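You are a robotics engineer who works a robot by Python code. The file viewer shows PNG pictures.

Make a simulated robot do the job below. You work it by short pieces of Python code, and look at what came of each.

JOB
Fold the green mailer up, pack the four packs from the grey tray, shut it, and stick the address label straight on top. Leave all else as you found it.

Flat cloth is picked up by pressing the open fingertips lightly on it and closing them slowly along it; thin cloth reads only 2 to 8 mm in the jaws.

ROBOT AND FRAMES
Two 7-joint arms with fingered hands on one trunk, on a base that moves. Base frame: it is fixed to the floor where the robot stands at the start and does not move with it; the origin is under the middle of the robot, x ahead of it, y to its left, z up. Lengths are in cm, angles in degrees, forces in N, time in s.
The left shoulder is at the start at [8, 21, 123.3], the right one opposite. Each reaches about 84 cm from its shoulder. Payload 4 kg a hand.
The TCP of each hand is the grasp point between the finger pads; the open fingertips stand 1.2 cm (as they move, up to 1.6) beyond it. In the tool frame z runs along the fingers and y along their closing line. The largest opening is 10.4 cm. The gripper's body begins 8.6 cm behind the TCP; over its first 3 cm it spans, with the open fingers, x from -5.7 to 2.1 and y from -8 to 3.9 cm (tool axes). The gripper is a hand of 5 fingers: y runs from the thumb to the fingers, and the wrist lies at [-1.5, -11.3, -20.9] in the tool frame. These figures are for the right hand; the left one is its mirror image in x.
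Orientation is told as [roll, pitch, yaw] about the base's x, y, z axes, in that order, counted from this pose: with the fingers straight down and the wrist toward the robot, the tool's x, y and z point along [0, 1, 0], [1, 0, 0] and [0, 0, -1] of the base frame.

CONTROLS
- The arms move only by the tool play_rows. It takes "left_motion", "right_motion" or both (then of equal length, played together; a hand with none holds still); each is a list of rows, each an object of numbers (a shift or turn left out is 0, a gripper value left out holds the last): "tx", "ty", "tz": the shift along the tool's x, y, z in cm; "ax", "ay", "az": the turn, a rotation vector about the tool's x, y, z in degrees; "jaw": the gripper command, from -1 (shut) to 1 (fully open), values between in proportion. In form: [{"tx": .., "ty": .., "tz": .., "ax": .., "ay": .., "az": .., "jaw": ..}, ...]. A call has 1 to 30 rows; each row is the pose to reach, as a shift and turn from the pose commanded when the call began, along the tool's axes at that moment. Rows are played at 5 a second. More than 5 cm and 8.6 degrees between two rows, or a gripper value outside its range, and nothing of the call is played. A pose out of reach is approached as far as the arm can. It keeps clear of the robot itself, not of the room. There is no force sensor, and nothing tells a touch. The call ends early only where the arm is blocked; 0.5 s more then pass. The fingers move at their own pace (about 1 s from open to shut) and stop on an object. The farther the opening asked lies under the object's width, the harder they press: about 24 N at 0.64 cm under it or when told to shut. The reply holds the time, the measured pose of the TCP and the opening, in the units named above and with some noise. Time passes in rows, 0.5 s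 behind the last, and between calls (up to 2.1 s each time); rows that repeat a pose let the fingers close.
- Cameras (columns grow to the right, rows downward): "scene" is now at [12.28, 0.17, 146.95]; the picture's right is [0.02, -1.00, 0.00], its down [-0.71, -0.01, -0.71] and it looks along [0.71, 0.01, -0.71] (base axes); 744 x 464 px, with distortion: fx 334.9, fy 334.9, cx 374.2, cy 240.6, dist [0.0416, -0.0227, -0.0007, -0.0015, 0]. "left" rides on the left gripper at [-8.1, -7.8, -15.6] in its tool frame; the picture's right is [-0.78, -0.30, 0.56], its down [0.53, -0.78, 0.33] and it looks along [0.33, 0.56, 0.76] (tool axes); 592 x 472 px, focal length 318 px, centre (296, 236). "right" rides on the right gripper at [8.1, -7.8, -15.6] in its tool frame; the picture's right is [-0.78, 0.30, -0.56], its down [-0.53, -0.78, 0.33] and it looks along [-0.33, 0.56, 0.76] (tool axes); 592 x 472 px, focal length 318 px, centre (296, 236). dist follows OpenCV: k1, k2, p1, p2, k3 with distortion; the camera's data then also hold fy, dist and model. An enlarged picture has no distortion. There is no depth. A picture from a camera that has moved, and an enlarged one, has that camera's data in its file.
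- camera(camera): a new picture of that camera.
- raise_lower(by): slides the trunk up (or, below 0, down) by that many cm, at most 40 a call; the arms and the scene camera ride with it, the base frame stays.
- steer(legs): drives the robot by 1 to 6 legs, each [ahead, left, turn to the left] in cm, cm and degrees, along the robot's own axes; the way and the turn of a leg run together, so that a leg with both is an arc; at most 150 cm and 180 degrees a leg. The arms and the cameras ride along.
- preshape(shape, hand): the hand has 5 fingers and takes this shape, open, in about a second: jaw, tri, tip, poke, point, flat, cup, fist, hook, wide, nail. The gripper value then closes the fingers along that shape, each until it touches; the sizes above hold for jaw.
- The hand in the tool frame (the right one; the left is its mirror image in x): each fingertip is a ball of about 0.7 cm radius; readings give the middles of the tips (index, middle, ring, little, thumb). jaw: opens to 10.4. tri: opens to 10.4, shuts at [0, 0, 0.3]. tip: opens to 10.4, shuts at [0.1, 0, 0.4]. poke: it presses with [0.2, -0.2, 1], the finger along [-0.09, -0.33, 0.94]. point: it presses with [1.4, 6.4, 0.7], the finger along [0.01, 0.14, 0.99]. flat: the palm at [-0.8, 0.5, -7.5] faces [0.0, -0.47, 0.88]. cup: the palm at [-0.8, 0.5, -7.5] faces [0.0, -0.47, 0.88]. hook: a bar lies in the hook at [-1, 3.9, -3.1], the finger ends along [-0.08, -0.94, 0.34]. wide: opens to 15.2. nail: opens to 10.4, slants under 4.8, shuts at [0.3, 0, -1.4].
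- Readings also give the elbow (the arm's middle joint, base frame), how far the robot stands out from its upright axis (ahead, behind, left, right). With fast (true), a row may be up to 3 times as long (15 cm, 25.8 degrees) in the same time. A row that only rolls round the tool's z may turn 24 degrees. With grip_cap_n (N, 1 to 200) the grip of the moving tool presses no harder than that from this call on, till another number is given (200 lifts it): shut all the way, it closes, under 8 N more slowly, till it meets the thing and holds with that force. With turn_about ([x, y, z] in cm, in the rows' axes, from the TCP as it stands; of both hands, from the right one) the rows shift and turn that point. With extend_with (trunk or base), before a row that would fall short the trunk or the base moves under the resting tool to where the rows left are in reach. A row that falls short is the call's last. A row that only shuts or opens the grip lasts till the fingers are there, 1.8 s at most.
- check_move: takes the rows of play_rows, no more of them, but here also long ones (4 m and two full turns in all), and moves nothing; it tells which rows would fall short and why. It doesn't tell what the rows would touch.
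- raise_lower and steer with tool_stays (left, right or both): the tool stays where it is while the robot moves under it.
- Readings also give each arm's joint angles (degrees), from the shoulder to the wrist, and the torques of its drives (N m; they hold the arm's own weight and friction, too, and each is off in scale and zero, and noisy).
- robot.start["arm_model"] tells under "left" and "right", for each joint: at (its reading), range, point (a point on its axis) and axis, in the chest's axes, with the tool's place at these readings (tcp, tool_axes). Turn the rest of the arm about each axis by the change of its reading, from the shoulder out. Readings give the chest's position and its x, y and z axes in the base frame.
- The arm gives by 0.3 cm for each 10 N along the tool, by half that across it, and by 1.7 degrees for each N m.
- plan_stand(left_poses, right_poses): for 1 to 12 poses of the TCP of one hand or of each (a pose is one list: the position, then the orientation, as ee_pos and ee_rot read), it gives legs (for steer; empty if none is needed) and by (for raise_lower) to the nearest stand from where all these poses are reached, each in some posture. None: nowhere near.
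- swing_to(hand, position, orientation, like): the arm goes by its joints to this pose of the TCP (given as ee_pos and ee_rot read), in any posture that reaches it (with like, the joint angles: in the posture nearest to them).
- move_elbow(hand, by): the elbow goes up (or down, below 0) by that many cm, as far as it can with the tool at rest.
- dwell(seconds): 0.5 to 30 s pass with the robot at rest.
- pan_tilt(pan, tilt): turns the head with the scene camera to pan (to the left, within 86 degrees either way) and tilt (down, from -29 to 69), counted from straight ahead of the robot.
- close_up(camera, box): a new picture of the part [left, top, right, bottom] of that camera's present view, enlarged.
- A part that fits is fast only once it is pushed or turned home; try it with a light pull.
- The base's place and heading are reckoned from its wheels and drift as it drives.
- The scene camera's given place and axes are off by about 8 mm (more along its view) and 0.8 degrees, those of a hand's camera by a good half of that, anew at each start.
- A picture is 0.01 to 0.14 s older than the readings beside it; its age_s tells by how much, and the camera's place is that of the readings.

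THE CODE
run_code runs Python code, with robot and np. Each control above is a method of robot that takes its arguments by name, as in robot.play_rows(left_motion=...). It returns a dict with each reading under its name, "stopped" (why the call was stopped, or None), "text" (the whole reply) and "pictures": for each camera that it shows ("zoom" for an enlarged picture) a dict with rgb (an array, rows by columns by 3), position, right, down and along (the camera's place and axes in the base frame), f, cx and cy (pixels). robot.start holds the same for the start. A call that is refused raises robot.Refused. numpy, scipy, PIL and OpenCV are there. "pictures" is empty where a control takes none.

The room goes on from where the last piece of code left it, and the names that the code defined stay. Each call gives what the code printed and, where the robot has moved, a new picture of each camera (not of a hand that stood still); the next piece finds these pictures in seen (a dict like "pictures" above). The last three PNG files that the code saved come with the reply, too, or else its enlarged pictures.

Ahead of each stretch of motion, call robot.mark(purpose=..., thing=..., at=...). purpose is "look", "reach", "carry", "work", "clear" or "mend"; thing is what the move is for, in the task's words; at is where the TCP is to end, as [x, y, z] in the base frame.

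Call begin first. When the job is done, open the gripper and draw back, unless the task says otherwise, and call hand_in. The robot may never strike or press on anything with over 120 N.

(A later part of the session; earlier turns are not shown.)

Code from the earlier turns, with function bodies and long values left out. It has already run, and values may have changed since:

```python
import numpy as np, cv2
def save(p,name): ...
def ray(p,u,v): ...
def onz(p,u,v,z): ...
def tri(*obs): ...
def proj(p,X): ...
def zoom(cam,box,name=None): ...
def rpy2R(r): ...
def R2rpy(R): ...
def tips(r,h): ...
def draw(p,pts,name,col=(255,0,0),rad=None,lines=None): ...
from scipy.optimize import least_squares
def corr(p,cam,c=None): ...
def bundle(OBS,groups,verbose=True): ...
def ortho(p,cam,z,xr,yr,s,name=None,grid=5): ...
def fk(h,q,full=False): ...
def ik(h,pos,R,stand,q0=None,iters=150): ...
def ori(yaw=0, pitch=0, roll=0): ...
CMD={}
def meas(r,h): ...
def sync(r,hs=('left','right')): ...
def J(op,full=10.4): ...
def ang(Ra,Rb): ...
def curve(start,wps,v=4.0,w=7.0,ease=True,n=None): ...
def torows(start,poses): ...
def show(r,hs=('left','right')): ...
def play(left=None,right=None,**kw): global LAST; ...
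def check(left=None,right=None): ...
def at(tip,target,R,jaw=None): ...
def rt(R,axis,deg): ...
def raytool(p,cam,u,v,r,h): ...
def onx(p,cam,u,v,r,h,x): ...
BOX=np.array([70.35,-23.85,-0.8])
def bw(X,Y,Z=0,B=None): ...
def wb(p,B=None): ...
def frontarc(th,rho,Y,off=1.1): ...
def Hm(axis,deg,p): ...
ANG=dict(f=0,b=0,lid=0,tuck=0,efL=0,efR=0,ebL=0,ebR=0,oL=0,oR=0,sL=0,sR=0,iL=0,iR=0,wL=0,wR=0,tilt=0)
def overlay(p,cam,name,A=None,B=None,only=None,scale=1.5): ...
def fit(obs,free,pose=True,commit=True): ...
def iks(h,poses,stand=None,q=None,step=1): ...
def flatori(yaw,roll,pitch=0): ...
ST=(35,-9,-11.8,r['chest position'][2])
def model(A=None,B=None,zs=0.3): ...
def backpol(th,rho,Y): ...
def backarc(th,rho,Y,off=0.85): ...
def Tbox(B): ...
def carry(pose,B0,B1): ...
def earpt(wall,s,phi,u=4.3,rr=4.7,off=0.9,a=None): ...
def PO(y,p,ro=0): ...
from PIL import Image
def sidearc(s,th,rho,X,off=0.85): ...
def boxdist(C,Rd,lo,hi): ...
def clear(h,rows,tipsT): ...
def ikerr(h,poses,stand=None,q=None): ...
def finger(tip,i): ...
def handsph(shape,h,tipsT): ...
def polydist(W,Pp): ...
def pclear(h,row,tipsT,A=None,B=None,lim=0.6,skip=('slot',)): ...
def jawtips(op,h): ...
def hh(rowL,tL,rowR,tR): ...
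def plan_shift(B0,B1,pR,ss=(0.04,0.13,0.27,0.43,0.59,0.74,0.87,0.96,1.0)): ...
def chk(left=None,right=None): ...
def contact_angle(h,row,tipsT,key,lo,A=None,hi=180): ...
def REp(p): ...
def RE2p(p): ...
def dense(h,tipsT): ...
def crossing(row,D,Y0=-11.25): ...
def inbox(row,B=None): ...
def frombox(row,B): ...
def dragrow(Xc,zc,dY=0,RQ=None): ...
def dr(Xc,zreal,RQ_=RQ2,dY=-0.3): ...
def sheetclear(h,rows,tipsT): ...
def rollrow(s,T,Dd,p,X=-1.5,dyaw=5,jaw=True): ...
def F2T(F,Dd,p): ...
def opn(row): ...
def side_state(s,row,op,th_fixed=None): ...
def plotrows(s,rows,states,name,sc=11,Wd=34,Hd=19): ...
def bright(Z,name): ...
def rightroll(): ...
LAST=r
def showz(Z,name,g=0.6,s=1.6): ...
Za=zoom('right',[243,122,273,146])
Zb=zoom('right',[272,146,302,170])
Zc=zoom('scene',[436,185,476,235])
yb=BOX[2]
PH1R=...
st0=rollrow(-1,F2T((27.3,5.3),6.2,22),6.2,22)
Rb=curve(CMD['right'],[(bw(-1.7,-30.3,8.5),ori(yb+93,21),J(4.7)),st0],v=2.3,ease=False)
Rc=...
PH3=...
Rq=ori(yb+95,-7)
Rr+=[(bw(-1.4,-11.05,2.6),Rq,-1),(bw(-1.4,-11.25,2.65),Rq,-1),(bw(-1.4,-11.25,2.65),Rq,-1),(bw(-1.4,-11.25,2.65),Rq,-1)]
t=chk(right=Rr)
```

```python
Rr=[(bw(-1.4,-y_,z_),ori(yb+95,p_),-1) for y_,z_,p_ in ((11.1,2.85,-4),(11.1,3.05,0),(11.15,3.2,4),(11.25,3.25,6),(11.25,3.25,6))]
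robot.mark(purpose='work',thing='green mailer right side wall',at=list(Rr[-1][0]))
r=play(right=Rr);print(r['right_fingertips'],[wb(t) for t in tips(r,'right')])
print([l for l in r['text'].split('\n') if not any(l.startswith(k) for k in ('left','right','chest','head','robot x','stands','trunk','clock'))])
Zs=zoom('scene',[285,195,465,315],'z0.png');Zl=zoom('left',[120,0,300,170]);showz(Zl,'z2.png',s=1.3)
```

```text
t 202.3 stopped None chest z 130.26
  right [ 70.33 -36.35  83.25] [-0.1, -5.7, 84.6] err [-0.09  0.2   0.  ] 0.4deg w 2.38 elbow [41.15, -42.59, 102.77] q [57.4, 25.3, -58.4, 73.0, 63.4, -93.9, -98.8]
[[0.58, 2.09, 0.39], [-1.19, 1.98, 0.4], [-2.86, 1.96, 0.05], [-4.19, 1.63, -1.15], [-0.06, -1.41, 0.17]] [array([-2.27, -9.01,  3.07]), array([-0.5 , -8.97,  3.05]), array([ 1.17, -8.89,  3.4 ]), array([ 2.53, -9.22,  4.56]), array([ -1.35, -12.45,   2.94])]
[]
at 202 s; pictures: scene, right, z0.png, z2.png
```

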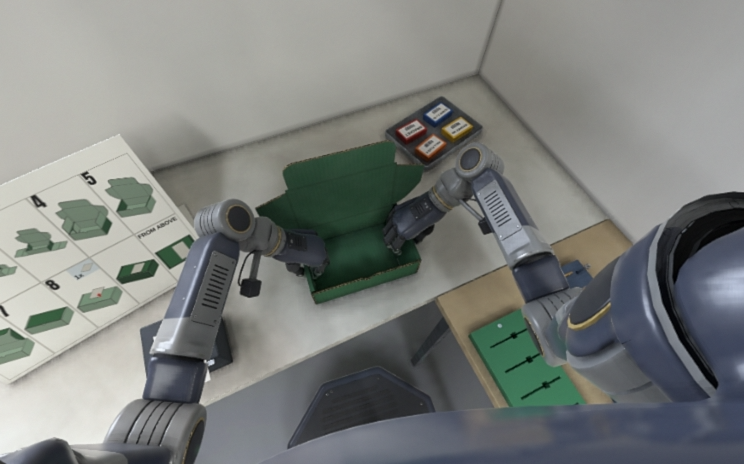

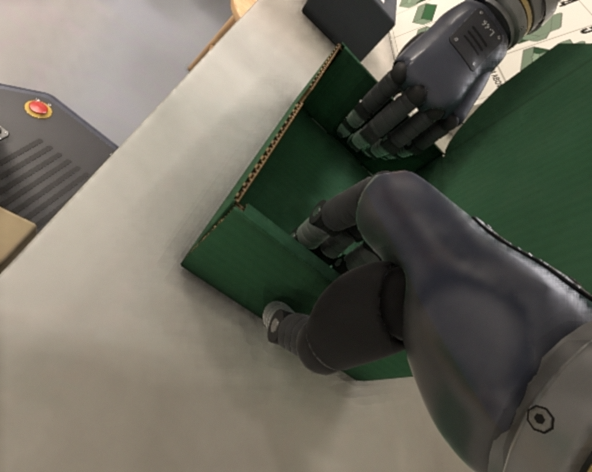

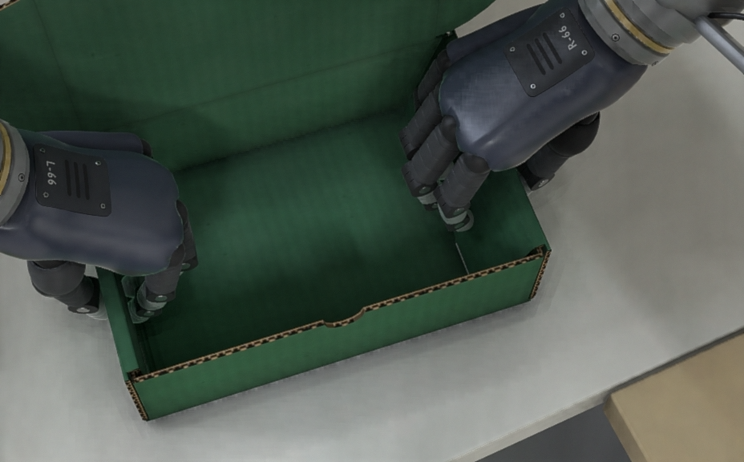

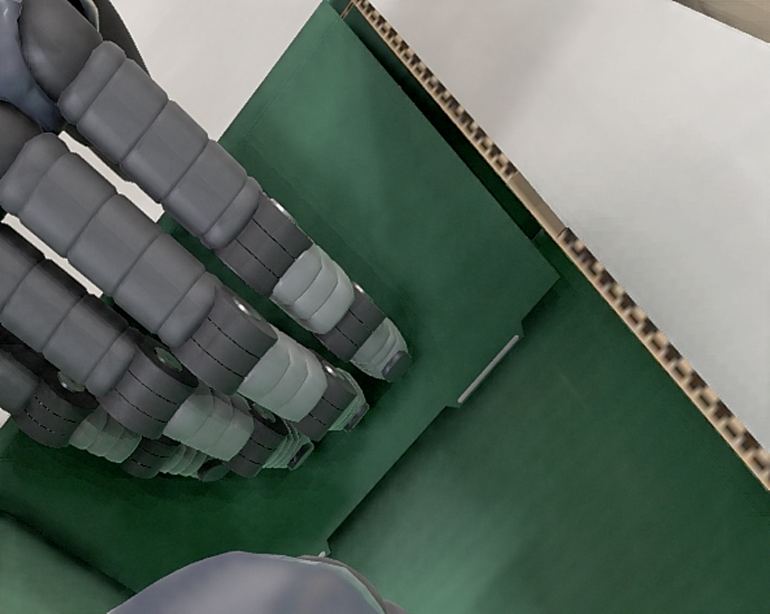

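```python
Zl=zoom('left',[120,0,300,170]);showz(Zl,'z2.png',s=1.3)
Za=zoom('scene',[392,240,426,274]);showz(Za,'z0.png',s=1.3)
Zb=zoom('right',[205,180,275,240]);showz(Zb,'z1.png',s=1.3)
```

```text
at 202 s; pictures: z2.png, z0.png, z1.png
```

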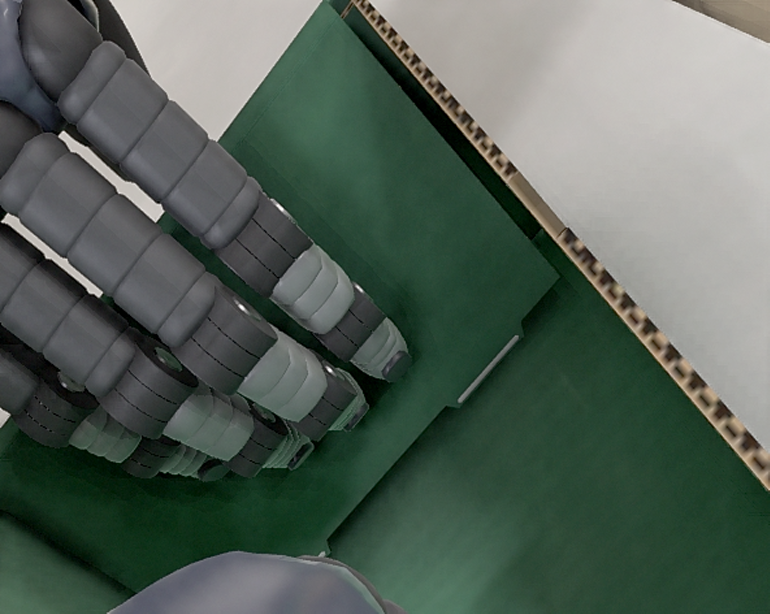

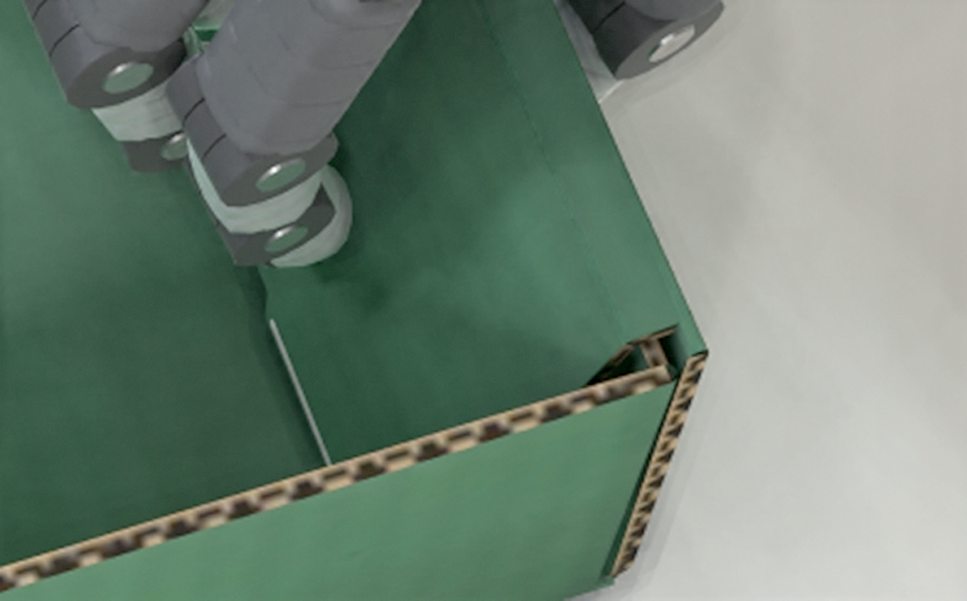

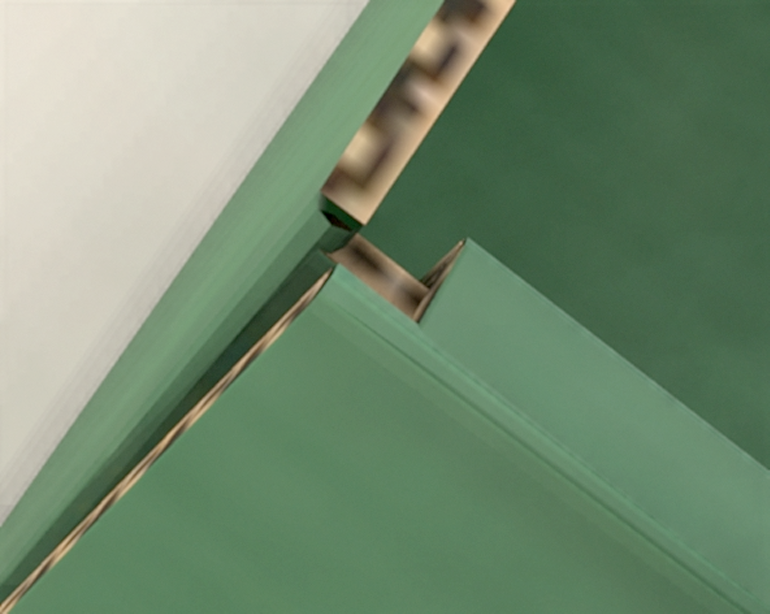

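```python
Rr=[(bw(-1.4,-y_,z_),ori(yb+95,p_),j_) for y_,z_,p_,j_ in ((10.7,3.1,4,J(2.85)),(10.45,2.5,0,None),(10.4,2.1,-4,None),(10.4,1.95,-7,None),(10.65,2.0,-5,-1),(10.95,2.1,-2,-1),(11.2,2.2,1,-1),(11.4,2.3,3,-1),(11.45,2.35,4,-1))]
robot.mark(purpose='work',thing='green mailer right side wall',at=list(Rr[-1][0]))
r=play(right=Rr);print(r['right_fingertips'],[wb(t) for t in tips(r,'right')])
print([l for l in r['text'].split('\n') if not any(l.startswith(k) for k in ('left','right','chest','head','robot x','stands','trunk','clock'))])
Zs=zoom('scene',[285,195,465,315],'z0.png');Zl=zoom('left',[120,0,300,170]);showz(Zl,'z2.png',s=1.3)
```

```text
t 204.6 stopped None chest z 130.22
  right [ 70.22 -36.74  82.27] [0.1, -3.4, 84.8] err [-0.16  0.   -0.08] 0.6deg w 1.41 elbow [41.12, -43.0, 102.92] q [57.7, 25.6, -60.0, 72.5, 62.0, -92.5, -98.8]
[[0.61, 1.47, 0.23], [-1.07, 1.28, 0.31], [-2.7, 1.32, -0.06], [-4.33, 1.34, -1.24], [0.18, -0.53, 0.05]] [array([ -2.3 , -10.05,   2.13]), array([ -0.61, -10.09,   2.03]), array([ 1.02, -9.93,  2.4 ]), array([ 2.65, -9.84,  3.58]), array([ -1.69, -12.01,   2.19])]
[]
at 205 s; pictures: scene, right, z0.png, z2.png
```

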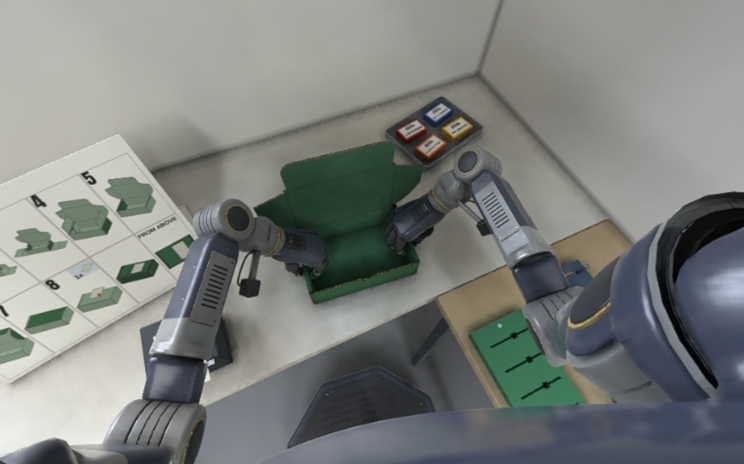

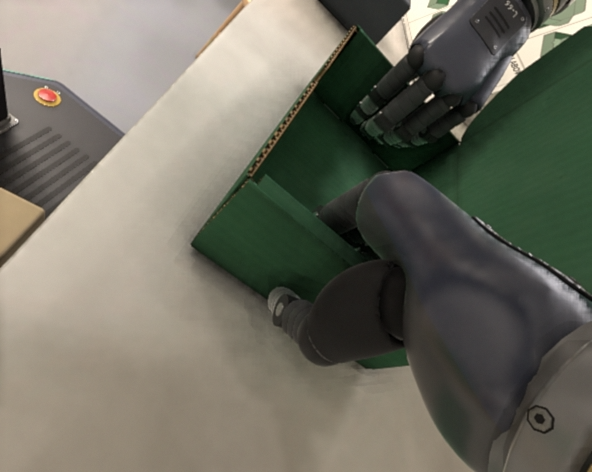

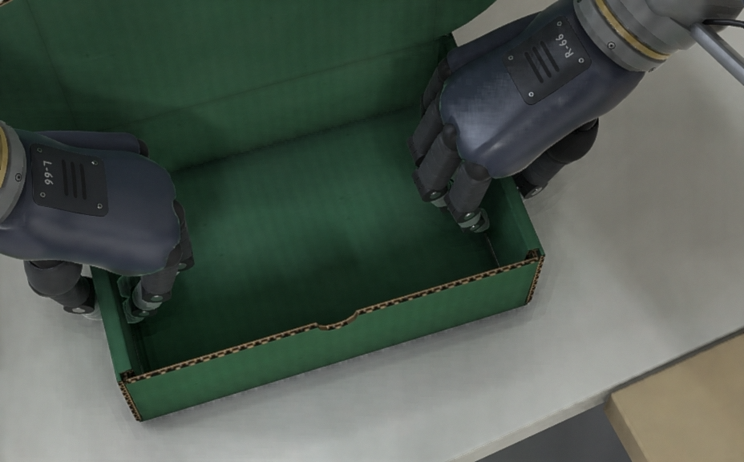

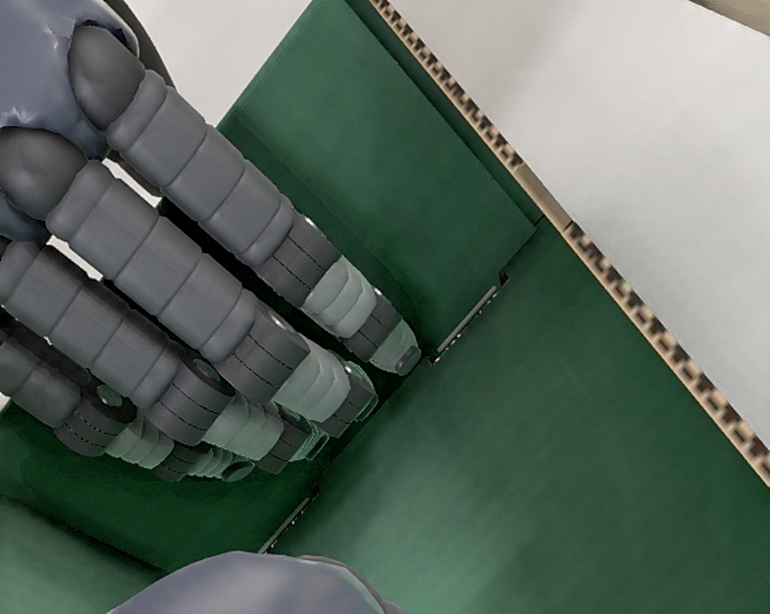

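```python
Rr=[(bw(-1.4,-y_,z_),ori(yb+95,p_),-1) for y_,z_,p_ in ((11.4,2.1,1),(11.35,1.8,-2),(11.35,1.5,-5),(11.35,1.35,-6))]
robot.mark(purpose='work',thing='green mailer right side wall',at=list(Rr[-1][0]))
r=play(right=Rr);print(r['right_fingertips'],[wb(t) for t in tips(r,'right')])
print([l for l in r['text'].split('\n') if not any(l.startswith(k) for k in ('left','right','chest','head','robot x','stands','trunk','clock'))])
Zl=zoom('left',[120,0,300,170]);showz(Zl,'z2.png',s=1.3);Za=zoom('left',[212,68,252,108]);showz(Za,'z0.png',s=1.3);Zb=zoom('right',[225,155,295,215]);showz(Zb,'z1.png',s=1.3)
```

```text
t 205.8 stopped None chest z 130.23
  right [ 70.2  -36.59  81.83] [-0.1, 6.0, 84.8] err [-0.2   0.06  0.48] 0.1deg w 1.36 elbow [41.05, -42.52, 102.4] q [56.7, 24.3, -63.5, 77.7, 52.6, -90.4, -92.5]
[[0.56, 1.2, 0.29], [-1.03, 1.13, 0.25], [-2.76, 1.06, -0.09], [-4.32, 1.1, -1.18], [0.12, -0.68, 0.16]] [array([ -2.27, -10.22,   1.42]), array([ -0.68, -10.15,   1.47]), array([  1.05, -10.03,   1.81]), array([ 2.59, -9.74,  2.9 ]), array([ -1.67, -12.03,   1.74])]
[]
at 206 s; pictures: scene, right, z2.png, z0.png, z1.png
```

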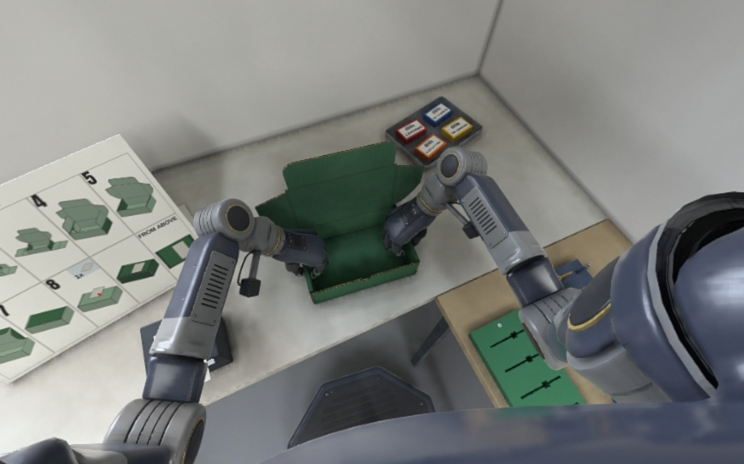

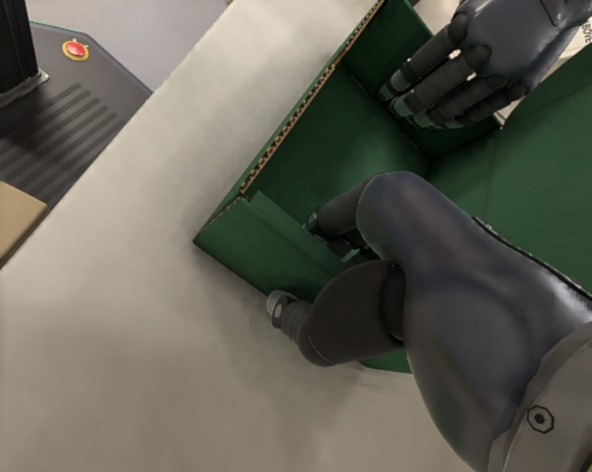

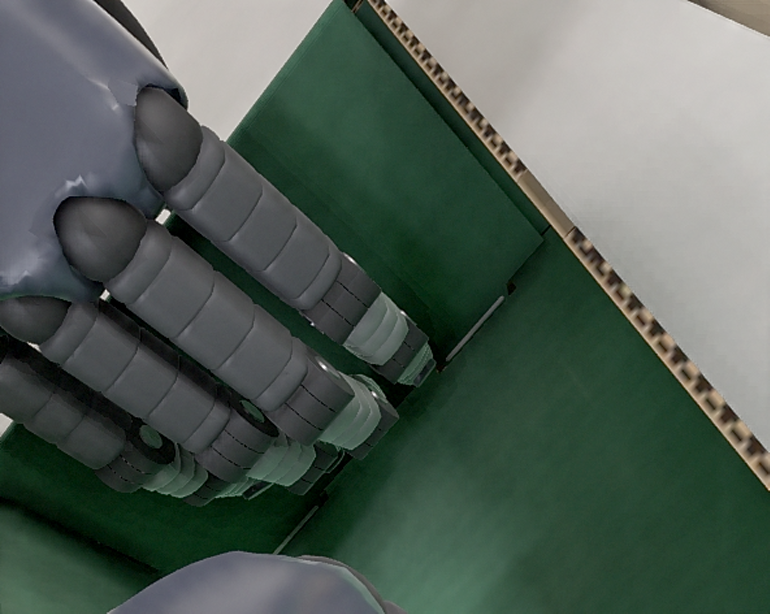

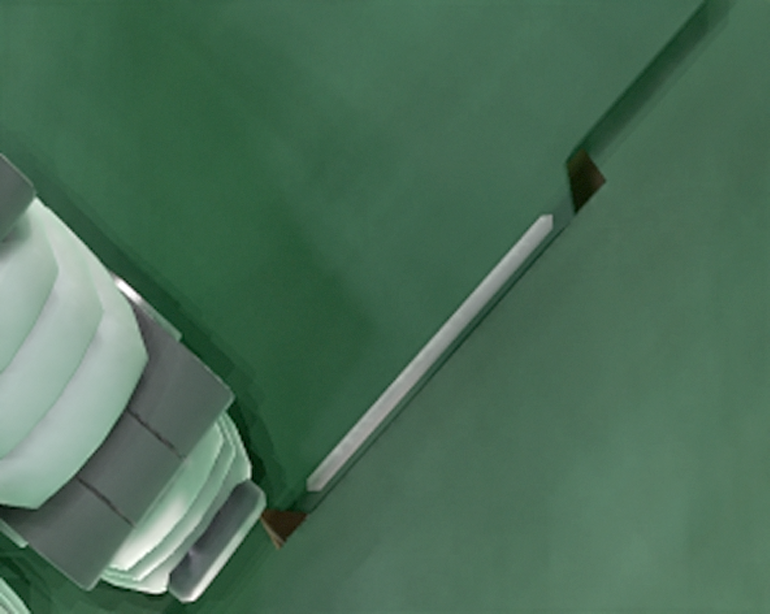

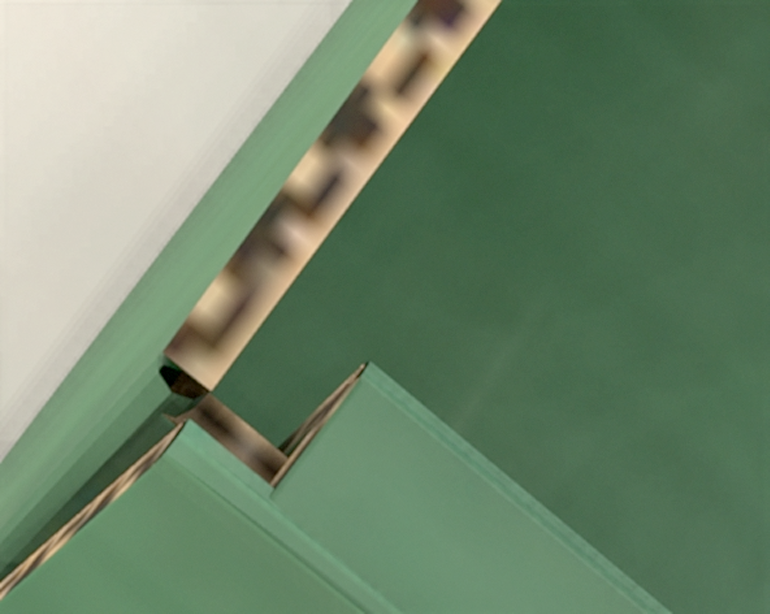

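```python
Rr=[(bw(-1.4,-11.3,1.9),ori(yb+95,-5),-1),(bw(-1.4,-11.1,2.2),ori(yb+95,-3),J(3.2)),(bw(-1.4,-10.95,2.9),ori(yb+95,0),None)]
robot.mark(purpose='work',thing='green mailer right side wall',at=list(Rr[-1][0]))
r=play(right=Rr);print(r['right_fingertips'],[wb(t) for t in tips(r,'right')])
print([l for l in r['text'].split('\n') if not any(l.startswith(k) for k in ('left','right','chest','head','robot x','stands','trunk','clock'))])
Zl=zoom('left',[120,0,300,170]);showz(Zl,'z2.png',s=1.3);Za=zoom('left',[212,68,252,108]);showz(Za,'z0.png',s=1.3);Zs=zoom('scene',[285,195,465,315],'z1.png')
```

```text
t 207.0 stopped None chest z 130.26
  right [ 70.36 -36.29  82.94] [0.0, 0.2, 84.7] err [-0.11 -0.04  0.04] 0.2deg w 2.84 elbow [41.09, -42.74, 102.88] q [57.2, 24.8, -61.0, 76.4, 58.1, -92.5, -95.0]
[[0.65, 1.93, 0.26], [-1.06, 1.91, 0.33], [-2.63, 2.05, 0.0], [-4.34, 2.19, -1.2], [0.11, -1.78, 0.1]] [array([-2.31, -9.14,  2.67]), array([-0.61, -9.01,  2.6 ]), array([ 0.94, -8.74,  2.93]), array([ 2.64, -8.45,  4.13]), array([ -1.46, -12.79,   2.85])]
[]
at 207 s; pictures: scene, right, z2.png, z0.png, z1.png
```

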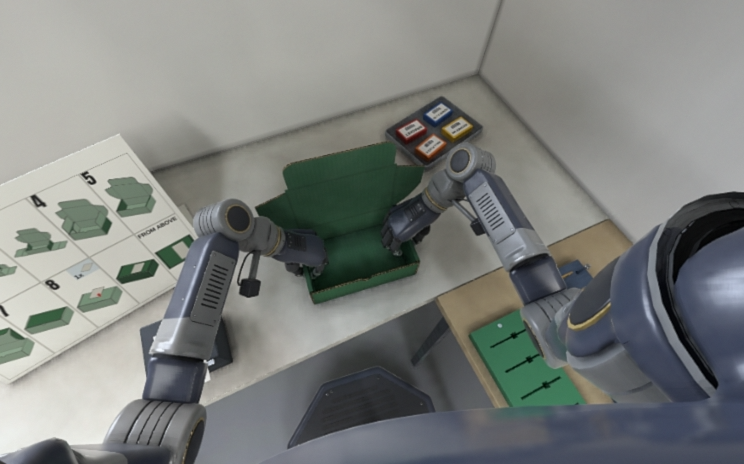

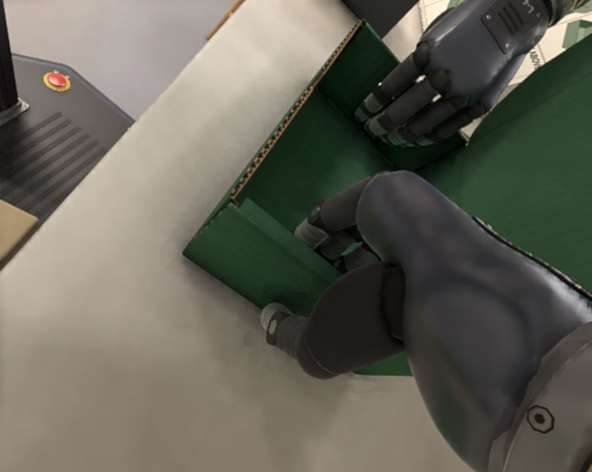

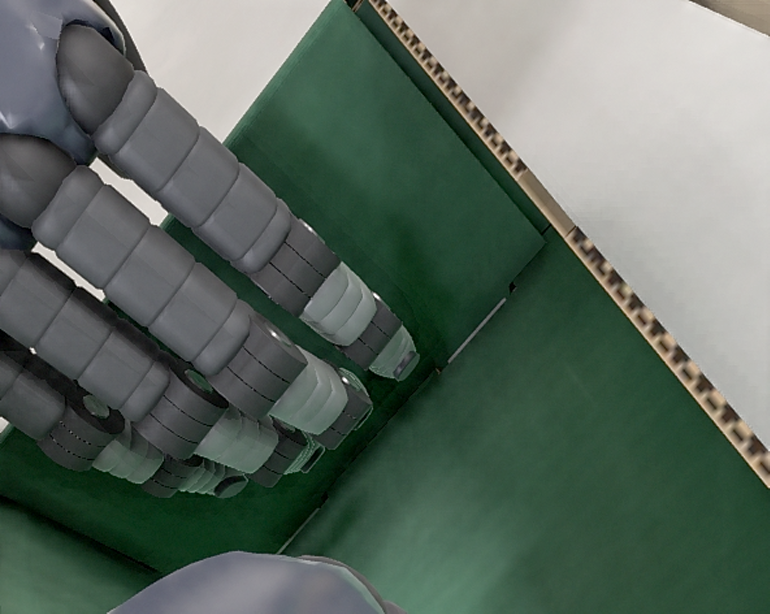

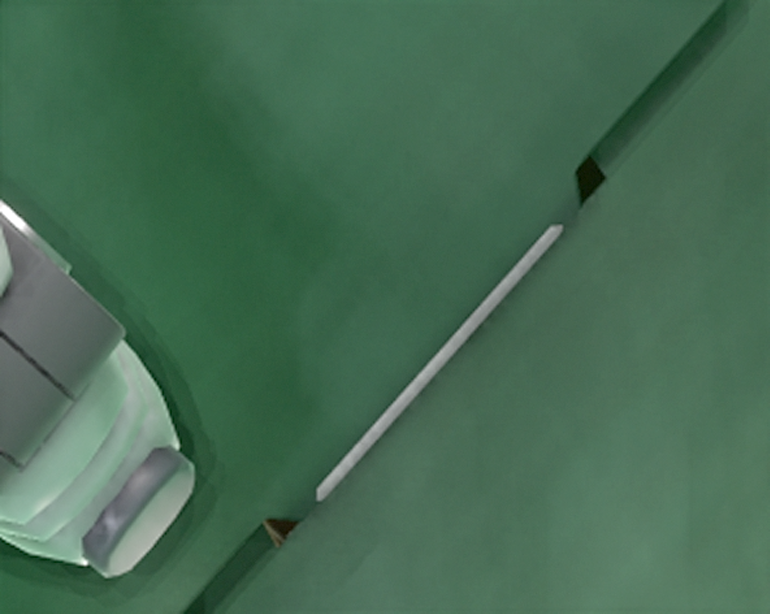

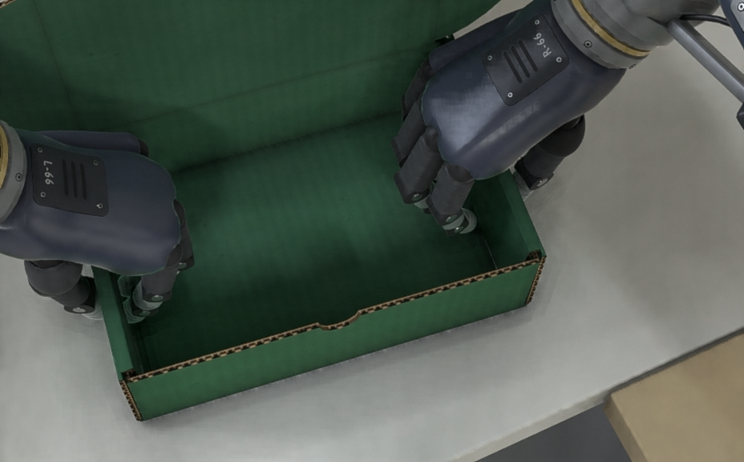

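```python
fit([(Zs,'scene',131,379,'f',1),(Zs,'scene',139,420,'oL',0),(Zs,'scene',538,259,'f',5),(Zs,'scene',528,303,'oR',0),(Zs,'scene',546,255,'oR',1),(Zs,'scene',121,383,'oL',1)],[],commit=False)
print(BOX,wb(meas(LAST,'left')[0]),[wb(t) for t in tips(LAST,'left')])
def toppress(s):
    h='left' if s>0 else 'right';T=jawtips(3.2,h);tp=(T[0]+T[1])/2;R=ori(yb-s*92,13);p0,R0_=CMD[h]
    rows=[(p0+[0,0,0.45],R0_,J(3.2)),(p0+[0,0,0.8],R0_,None)] if s>0 else [(p0+[0,0,0.3],R0_,None),(p0+[0,0,0.6],R0_,None)]
    rows+=curve(rows[-1],[(bw(-1.1,s*11.3,6.0),ori(yb-s*94,3)),(bw(-0.9,s*11.6,8.9),ori(yb-s*93,8)),at(tp,bw(-0.6,s*11.05,9.2),R)],v=2.2,ease=False,n=5)
    rows+=[at(tp,bw(-0.6,s*11.05,z_),R) for z_ in (8.5,7.9,7.4,7.1)]
    return rows
L=toppress(1);Rr=toppress(-1)
for a,b in zip(L,Rr): print(pclear('left',a,jawtips(3.2,'left'),None,None,0.5),pclear('right',b,jawtips(3.2,'right'),None,None,0.5))
print(chk(left=L,right=Rr))
```

```text
BOX [ 73.76 -25.66 -10.27] {} res cm [0.17 0.3  0.09 0.22 0.14 0.17]
[ 73.78 -25.72 -10.16] [-1.09 11.19  2.68] [array([-1.57, 10.64,  2.23]), array([-0.1 , 10.52,  2.18]), array([ 1.56, 10.55,  2.66]), array([ 3.05, 10.22,  3.8 ]), array([-0.88, 12.53,  2.53])]
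[] []
[] []
[] []
[] []
[] []
[] []
[] []
['iL:tip1 0.3'] ['iR:tip1 0.3']
['oL:tip0 0.0', 'iL:tip1 -0.3'] ['oR:tip0 0.0', 'iR:tip1 -0.3']
['efL:tip0 0.4', 'oL:tip0 -0.2', 'iL:tip1 -0.8'] ['efR:tip0 0.3', 'oR:tip0 -0.2', 'iR:tip1 -0.8']
['efL:tip0 0.2', 'oL:tip0 -0.3', 'iL:tip1 -0.8'] ['efR:tip0 0.1', 'ebR:tip2 0.4', 'oR:tip0 -0.3', 'iR:tip1 -0.8']
every row is in reach
at 207 s; pictures: scene
```

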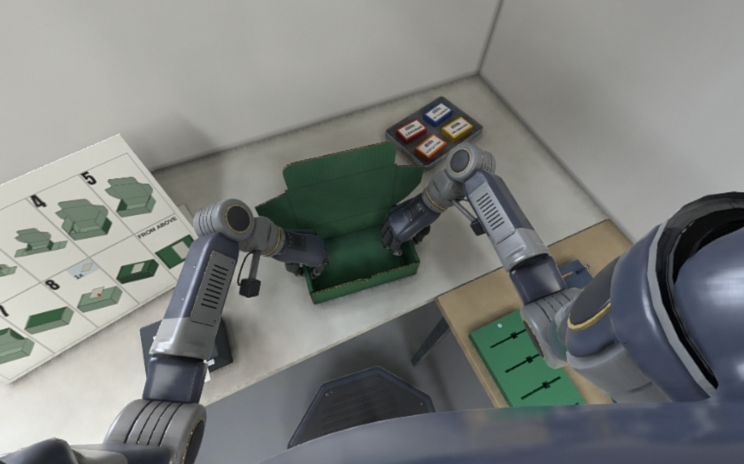

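```python
print(chk(left=L,right=Rr))
robot.mark(purpose='work',thing='tops of the side walls of the mailer',at=[float(x) for x in Rr[-1][0]])
r=play(left=L,right=Rr)
print(r['text'])
print(L[-1][0],meas(r,'left')[0],Rr[-1][0],meas(r,'right')[0])
```

```text
every row is in reach
t 209.7 stopped None chest z 130.27
  left [ 75.48 -12.56  87.86] [0.6, -13.9, -102.3] err [ 0.08 -0.17  0.89] 1.1deg w 3.42 elbow [51.88, 11.97, 100.6] q [21.2, 12.9, -26.5, 83.7, 56.3, -89.2, -83.3]
  right [ 70.58 -38.64  87.77] [-0.3, -13.7, 81.9] err [-0.09  0.15  0.8 ] 0.8deg w 3.43 elbow [41.47, -44.51, 103.78] q [59.2, 29.4, -53.6, 71.6, 73.3, -99.9, -98.5]
clock: 209.7
left_ee_pos: [75.48, -12.56, 87.86]
left_ee_rot: [0.6, -13.9, -102.3]
left_gripper_width: 3.42
left_shape: jaw
left_fingertips: [[-0.61, 2.25, 0.31], [1.11, 2.26, 0.26], [2.69, 2.32, 0.03], [4.19, 2.49, -1.18], [-0.02, -2.35, 0.26]]
left_joint angles: [21.2, 12.9, -26.5, 83.7, 56.3, -89.2, -83.3]
left_joint torques: [0.33, 3.0, 0.53, 1.69, -1.18, -0.11, -0.12]
left_elbow: [51.88, 11.97, 100.6]
right_ee_pos: [70.58, -38.64, 87.77]
right_ee_rot: [-0.3, -13.7, 81.9]
right_gripper_width: 3.43
right_shape: jaw
right_fingertips: [[0.55, 2.25, 0.42], [-1.12, 2.3, 0.17], [-2.71, 2.34, -0.02], [-4.22, 2.6, -1.22], [-0.03, -2.4, 0.3]]
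right_joint angles: [59.2, 29.4, -53.6, 71.6, 73.3, -99.9, -98.5]
right_joint torques: [-0.43, 5.8, 0.48, 1.09, -1.7, 0.59, -0.13]
right_elbow: [41.47, -44.51, 103.78]
left joints allow a turn about the tool's z of: [130.0, -170.0]
right joints allow a turn about the tool's z of: [170.0, -100.0]
trunk travel left (down, up): [-67.8, 16.2]
robot x, y, heading: [35.04, -8.6, -11.8]
stands out: [47.3, 27.0, 29.4, 42.9]
chest position: [34.81, -8.82, 130.27]
chest axes: [[0.9789, -0.2045, 0.0004], [0.2045, 0.9789, 0.0], [-0.0004, 0.0001, 1.0]]
head pan, tilt: [-17.1, 62.0]
[ 75.4  -12.39  86.97] [ 75.48 -12.56  87.86] [ 70.67 -38.79  86.97] [ 70.58 -38.64  87.77]
at 210 s; pictures: scene, right, left
```

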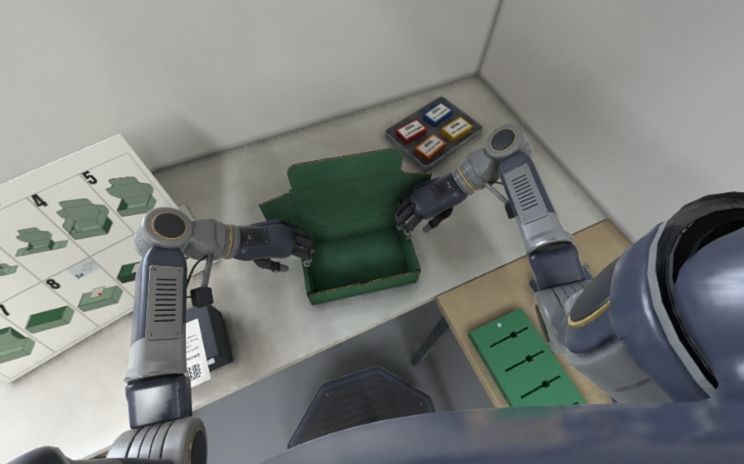

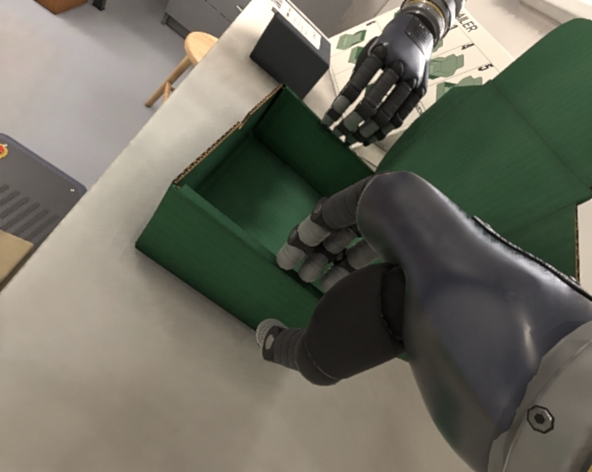

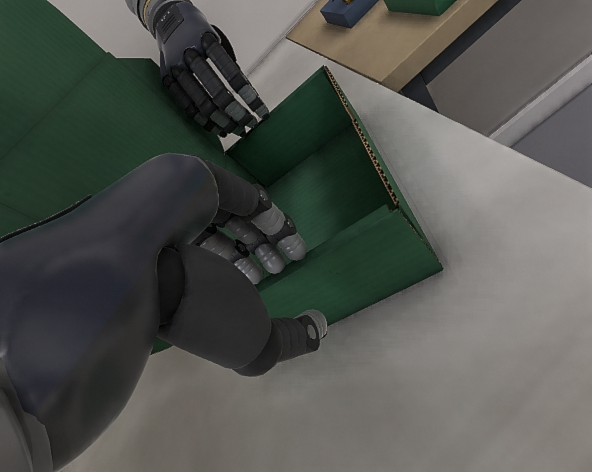

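```python
Zt=zoom('scene',[375,85,495,175],'tray.png')
print(Zt['rgb'].shape, Zt['f'],Zt['position'])
print(CMD)
print(ST)
```

```text
(462, 744, 3) 1736.3 [ 43.84 -12.84 151.58]
{'left': (array([ 75.4 , -12.39,  86.97]), array([[ 0.98, -0.21, -0.05],
       [-0.21, -0.95, -0.22],
       [ 0.  ,  0.22, -0.97]])), 'right': (array([ 70.67, -38.79,  86.97]), array([[-0.99,  0.14,  0.03],
       [ 0.14,  0.96,  0.22],
       [ 0.  ,  0.22, -0.97]]))}
(35, -9, -11.8, 130.23)
at 210 s; pictures: tray.png
```

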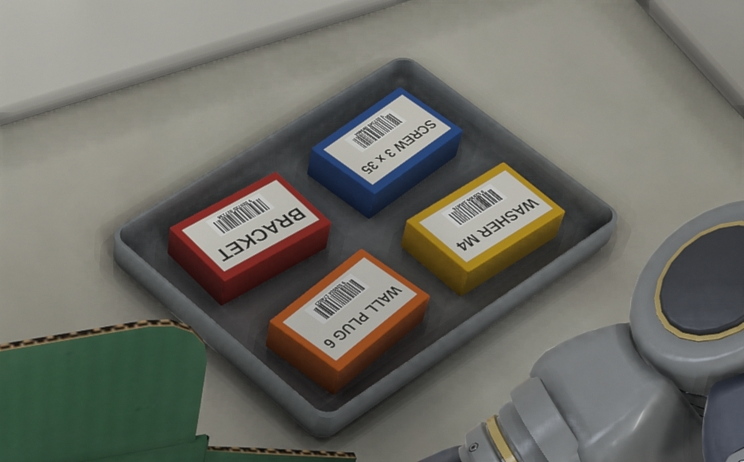

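```python
Z1=zoom('scene',[390,105,455,168]); Z2=zoom('scene',[418,93,483,150])
from PIL import Image
for Z,n in ((Z1,'t1.png'),(Z2,'t2.png')):
    im=Image.fromarray(Z['rgb']); print(im.size,Z['f']); im=im.resize((im.size[0]*2,im.size[1]*2),Image.LANCZOS); im.save(n)
ct=corr(Zt,'scene')
P={'red':[(169,228),(276,173),(330,222),(222,276)],'blue':[(311,148),(401,88),(462,131),(372,192)],'orange':[(269,321),(364,250),(431,296),(334,369)],'yellow':[(406,221),(503,163),(565,212),(467,270)]}
for z in (82.5,83.0,83.5):
  for k,v in P.items():
    q=np.array([onz(ct,u,w,z) for u,w in v]); e=[np.linalg.norm(q[i]-q[(i+1)%4]) for i in range(4)]
    d=(q[0]-q[1])+(q[3]-q[2]); 
    print(z,k,q.mean(0).round(2),np.round(e,2),np.degrees(np.arctan2(d[1],d[0])).round(1))
```

```text
(744, 462) 2477.7
(744, 462) 2742.1
82.5 red [101.08 -56.51  82.5 ] [7.33 4.53 7.21 4.36] 96.2
82.5 blue [103.12 -66.66  82.5 ] [7.32 4.61 7.26 4.55] 103.4
82.5 orange [ 93.51 -58.05  82.5 ] [7.39 4.59 7.45 4.49] 104.8
82.5 yellow [ 95.73 -68.19  82.5 ] [7.32 4.7  7.24 4.57] 99.0
83.0 red [100.66 -56.19  83.  ] [7.28 4.5  7.16 4.33] 96.2
83.0 blue [102.68 -66.27  83.  ] [7.26 4.57 7.21 4.52] 103.4
83.0 orange [ 93.15 -57.72  83.  ] [7.33 4.55 7.4  4.45] 104.8
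83.0 yellow [ 95.35 -67.78  83.  ] [7.26 4.67 7.18 4.53] 99.0
83.5 red [100.24 -55.87  83.5 ] [7.22 4.47 7.1  4.29] 96.2
83.5 blue [102.25 -65.87  83.5 ] [7.21 4.54 7.15 4.49] 103.4
83.5 orange [ 92.78 -57.39  83.5 ] [7.28 4.52 7.34 4.42] 104.8
83.5 yellow [ 94.97 -67.38  83.5 ] [7.21 4.63 7.13 4.5 ] 99.0
at 210 s; pictures: t1.png, t2.png
```

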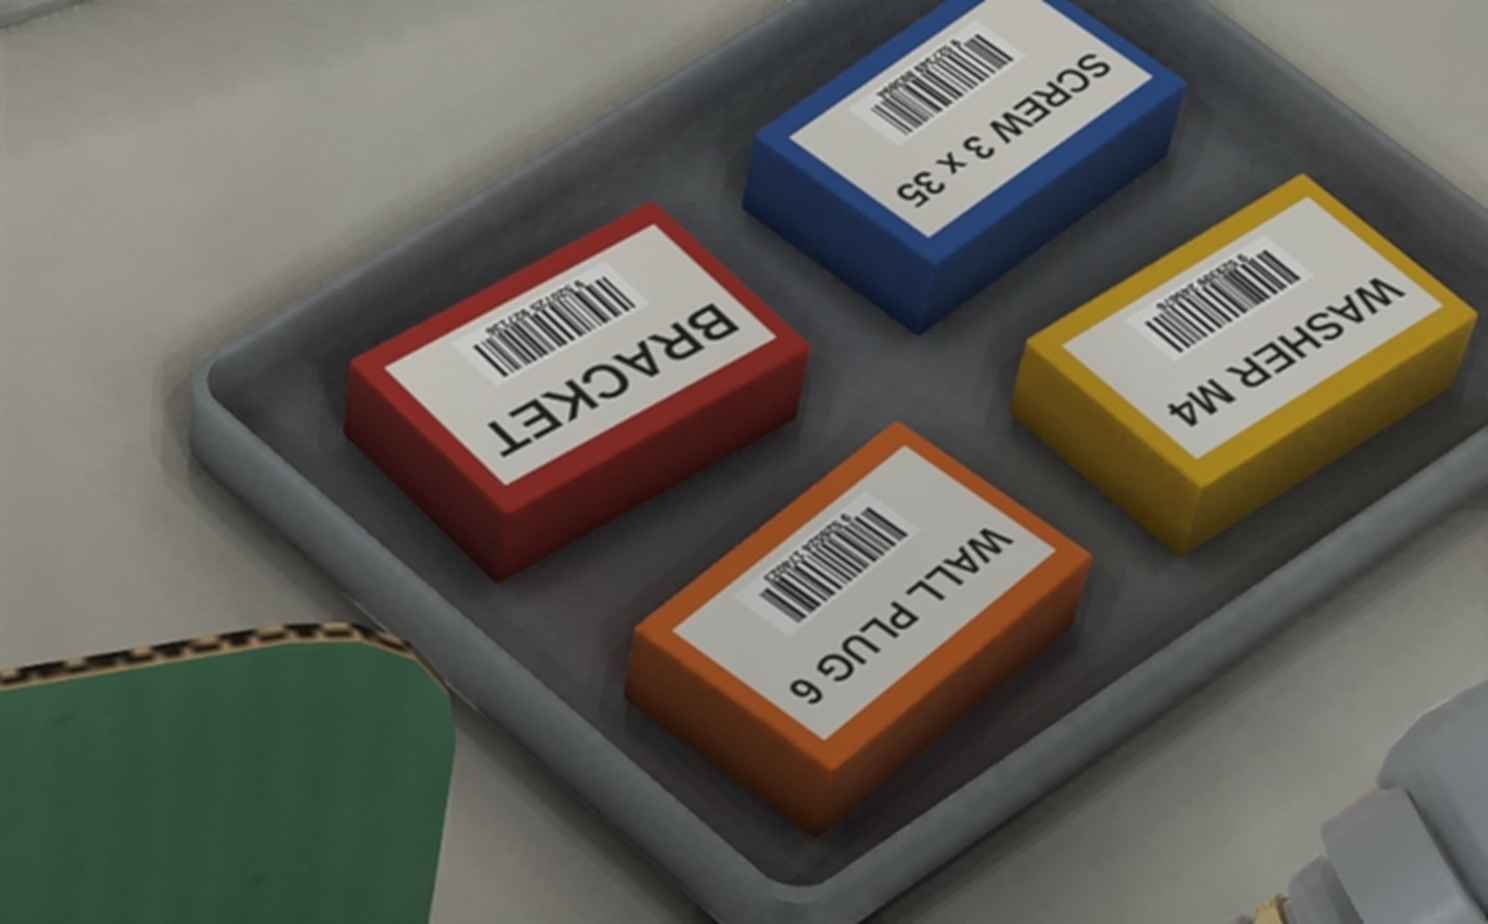

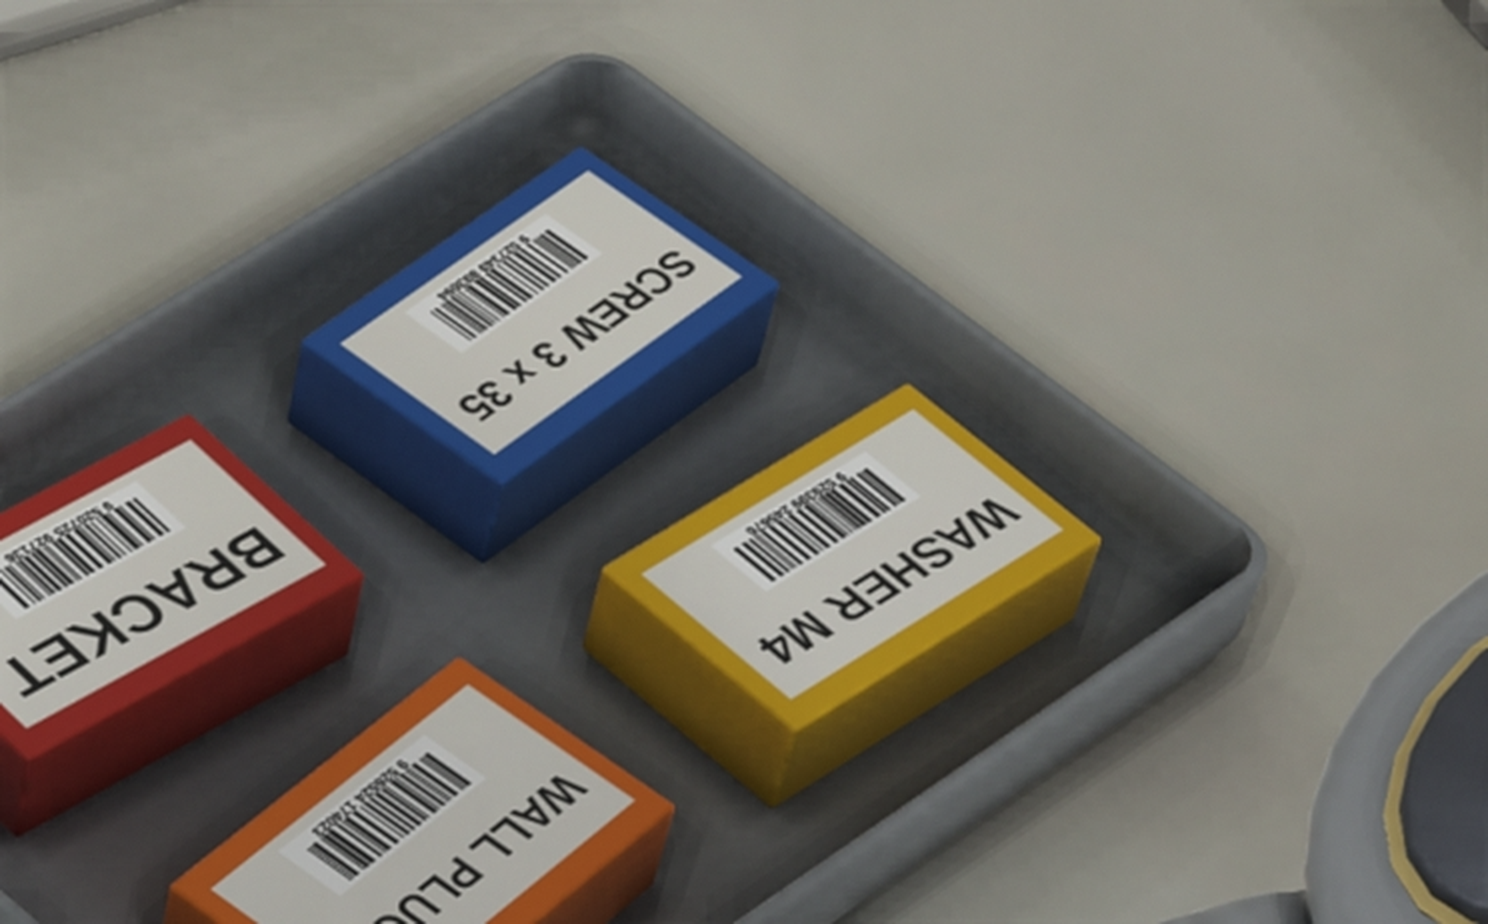

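```python
c1=corr(Z1,'scene'); c2=corr(Z2,'scene')
def hpx(u,v): return (u/2-0.25,v/2-0.25)
# corners order: far-left, far-right, near-right, near-left ; bottoms of far-left, near-right, near-left
OB={'red':(c1,[(351,360),(653,202),(810,347),(503,514)],[(345,430),(797,418),(499,581)]),
'orange':(c1,[(635,627),(897,422),(1092,555),(831,770)],[(625,696),(1075,622),(818,836)]),
'yellow':(c2,[(602,568),(908,383),(1101,539),(792,732)],[(585,640),(1080,613),(775,805)]),
'blue':(c2,[(302,341),(581,147),(779,286),(498,484)],[(289,418),(757,363),(484,561)])}
def packcorn(x,y,yaw,Lg,W,zt,zb):
    a=np.radians(yaw); u=np.array([np.cos(a),np.sin(a),0]); v=np.array([-np.sin(a),np.cos(a),0])
    c=np.array([x,y,0.])
    t=[c+u*W/2+v*Lg/2,c+u*W/2-v*Lg/2,c-u*W/2-v*Lg/2,c-u*W/2+v*Lg/2]
    return [p+[0,0,zt] for p in t],[t[i]+[0,0,zb] for i in (0,2,3)]
PK={}
for k,(c,tp,bt) in OB.items():
    def res(p):
        T,Bm=packcorn(*p,80.35)
        return np.concatenate([np.array(proj(c,X)).ravel()[:2]-hpx(*o) for X,o in zip(T+Bm,tp+bt)])
    s=least_squares(res,[98,-60,10,7.2,4.6,83]); PK[k]=s.x
    print(k,s.x.round(2),np.abs(s.fun).max().round(1))
for n,(u,v) in {'fl':(116,232),'fr':(402,58),'nr':(616,210),'nl':(324,420)}.items(): print(n,onz(ct,u,v,82.2).round(1))
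print(onz(ct,324,438,80).round(1),onz(ct,324,418,82.2).round(1),onz(ct,324,418,81.9).round(1))
```

```text
red [101.32 -56.77   7.46   7.36   4.73  82.11] 1.4
orange [ 93.79 -58.33  16.85   7.4    4.73  82.1 ] 0.7
yellow [ 96.09 -68.6    9.68   7.41   4.76  82.01] 1.5
blue [103.45 -66.99  14.52   7.35   4.72  82.09] 0.9
fl [104.2 -50.   82.2]
fr [108.5 -71.3  82.2]
nr [ 93.  -75.   82.2]
nl [ 88.  -53.   82.2]
[ 88.4 -53.7  80. ] [ 88.1 -53.1  82.2] [ 88.3 -53.3  81.9]
at 210 s; pictures: none, as the robot has not moved
```

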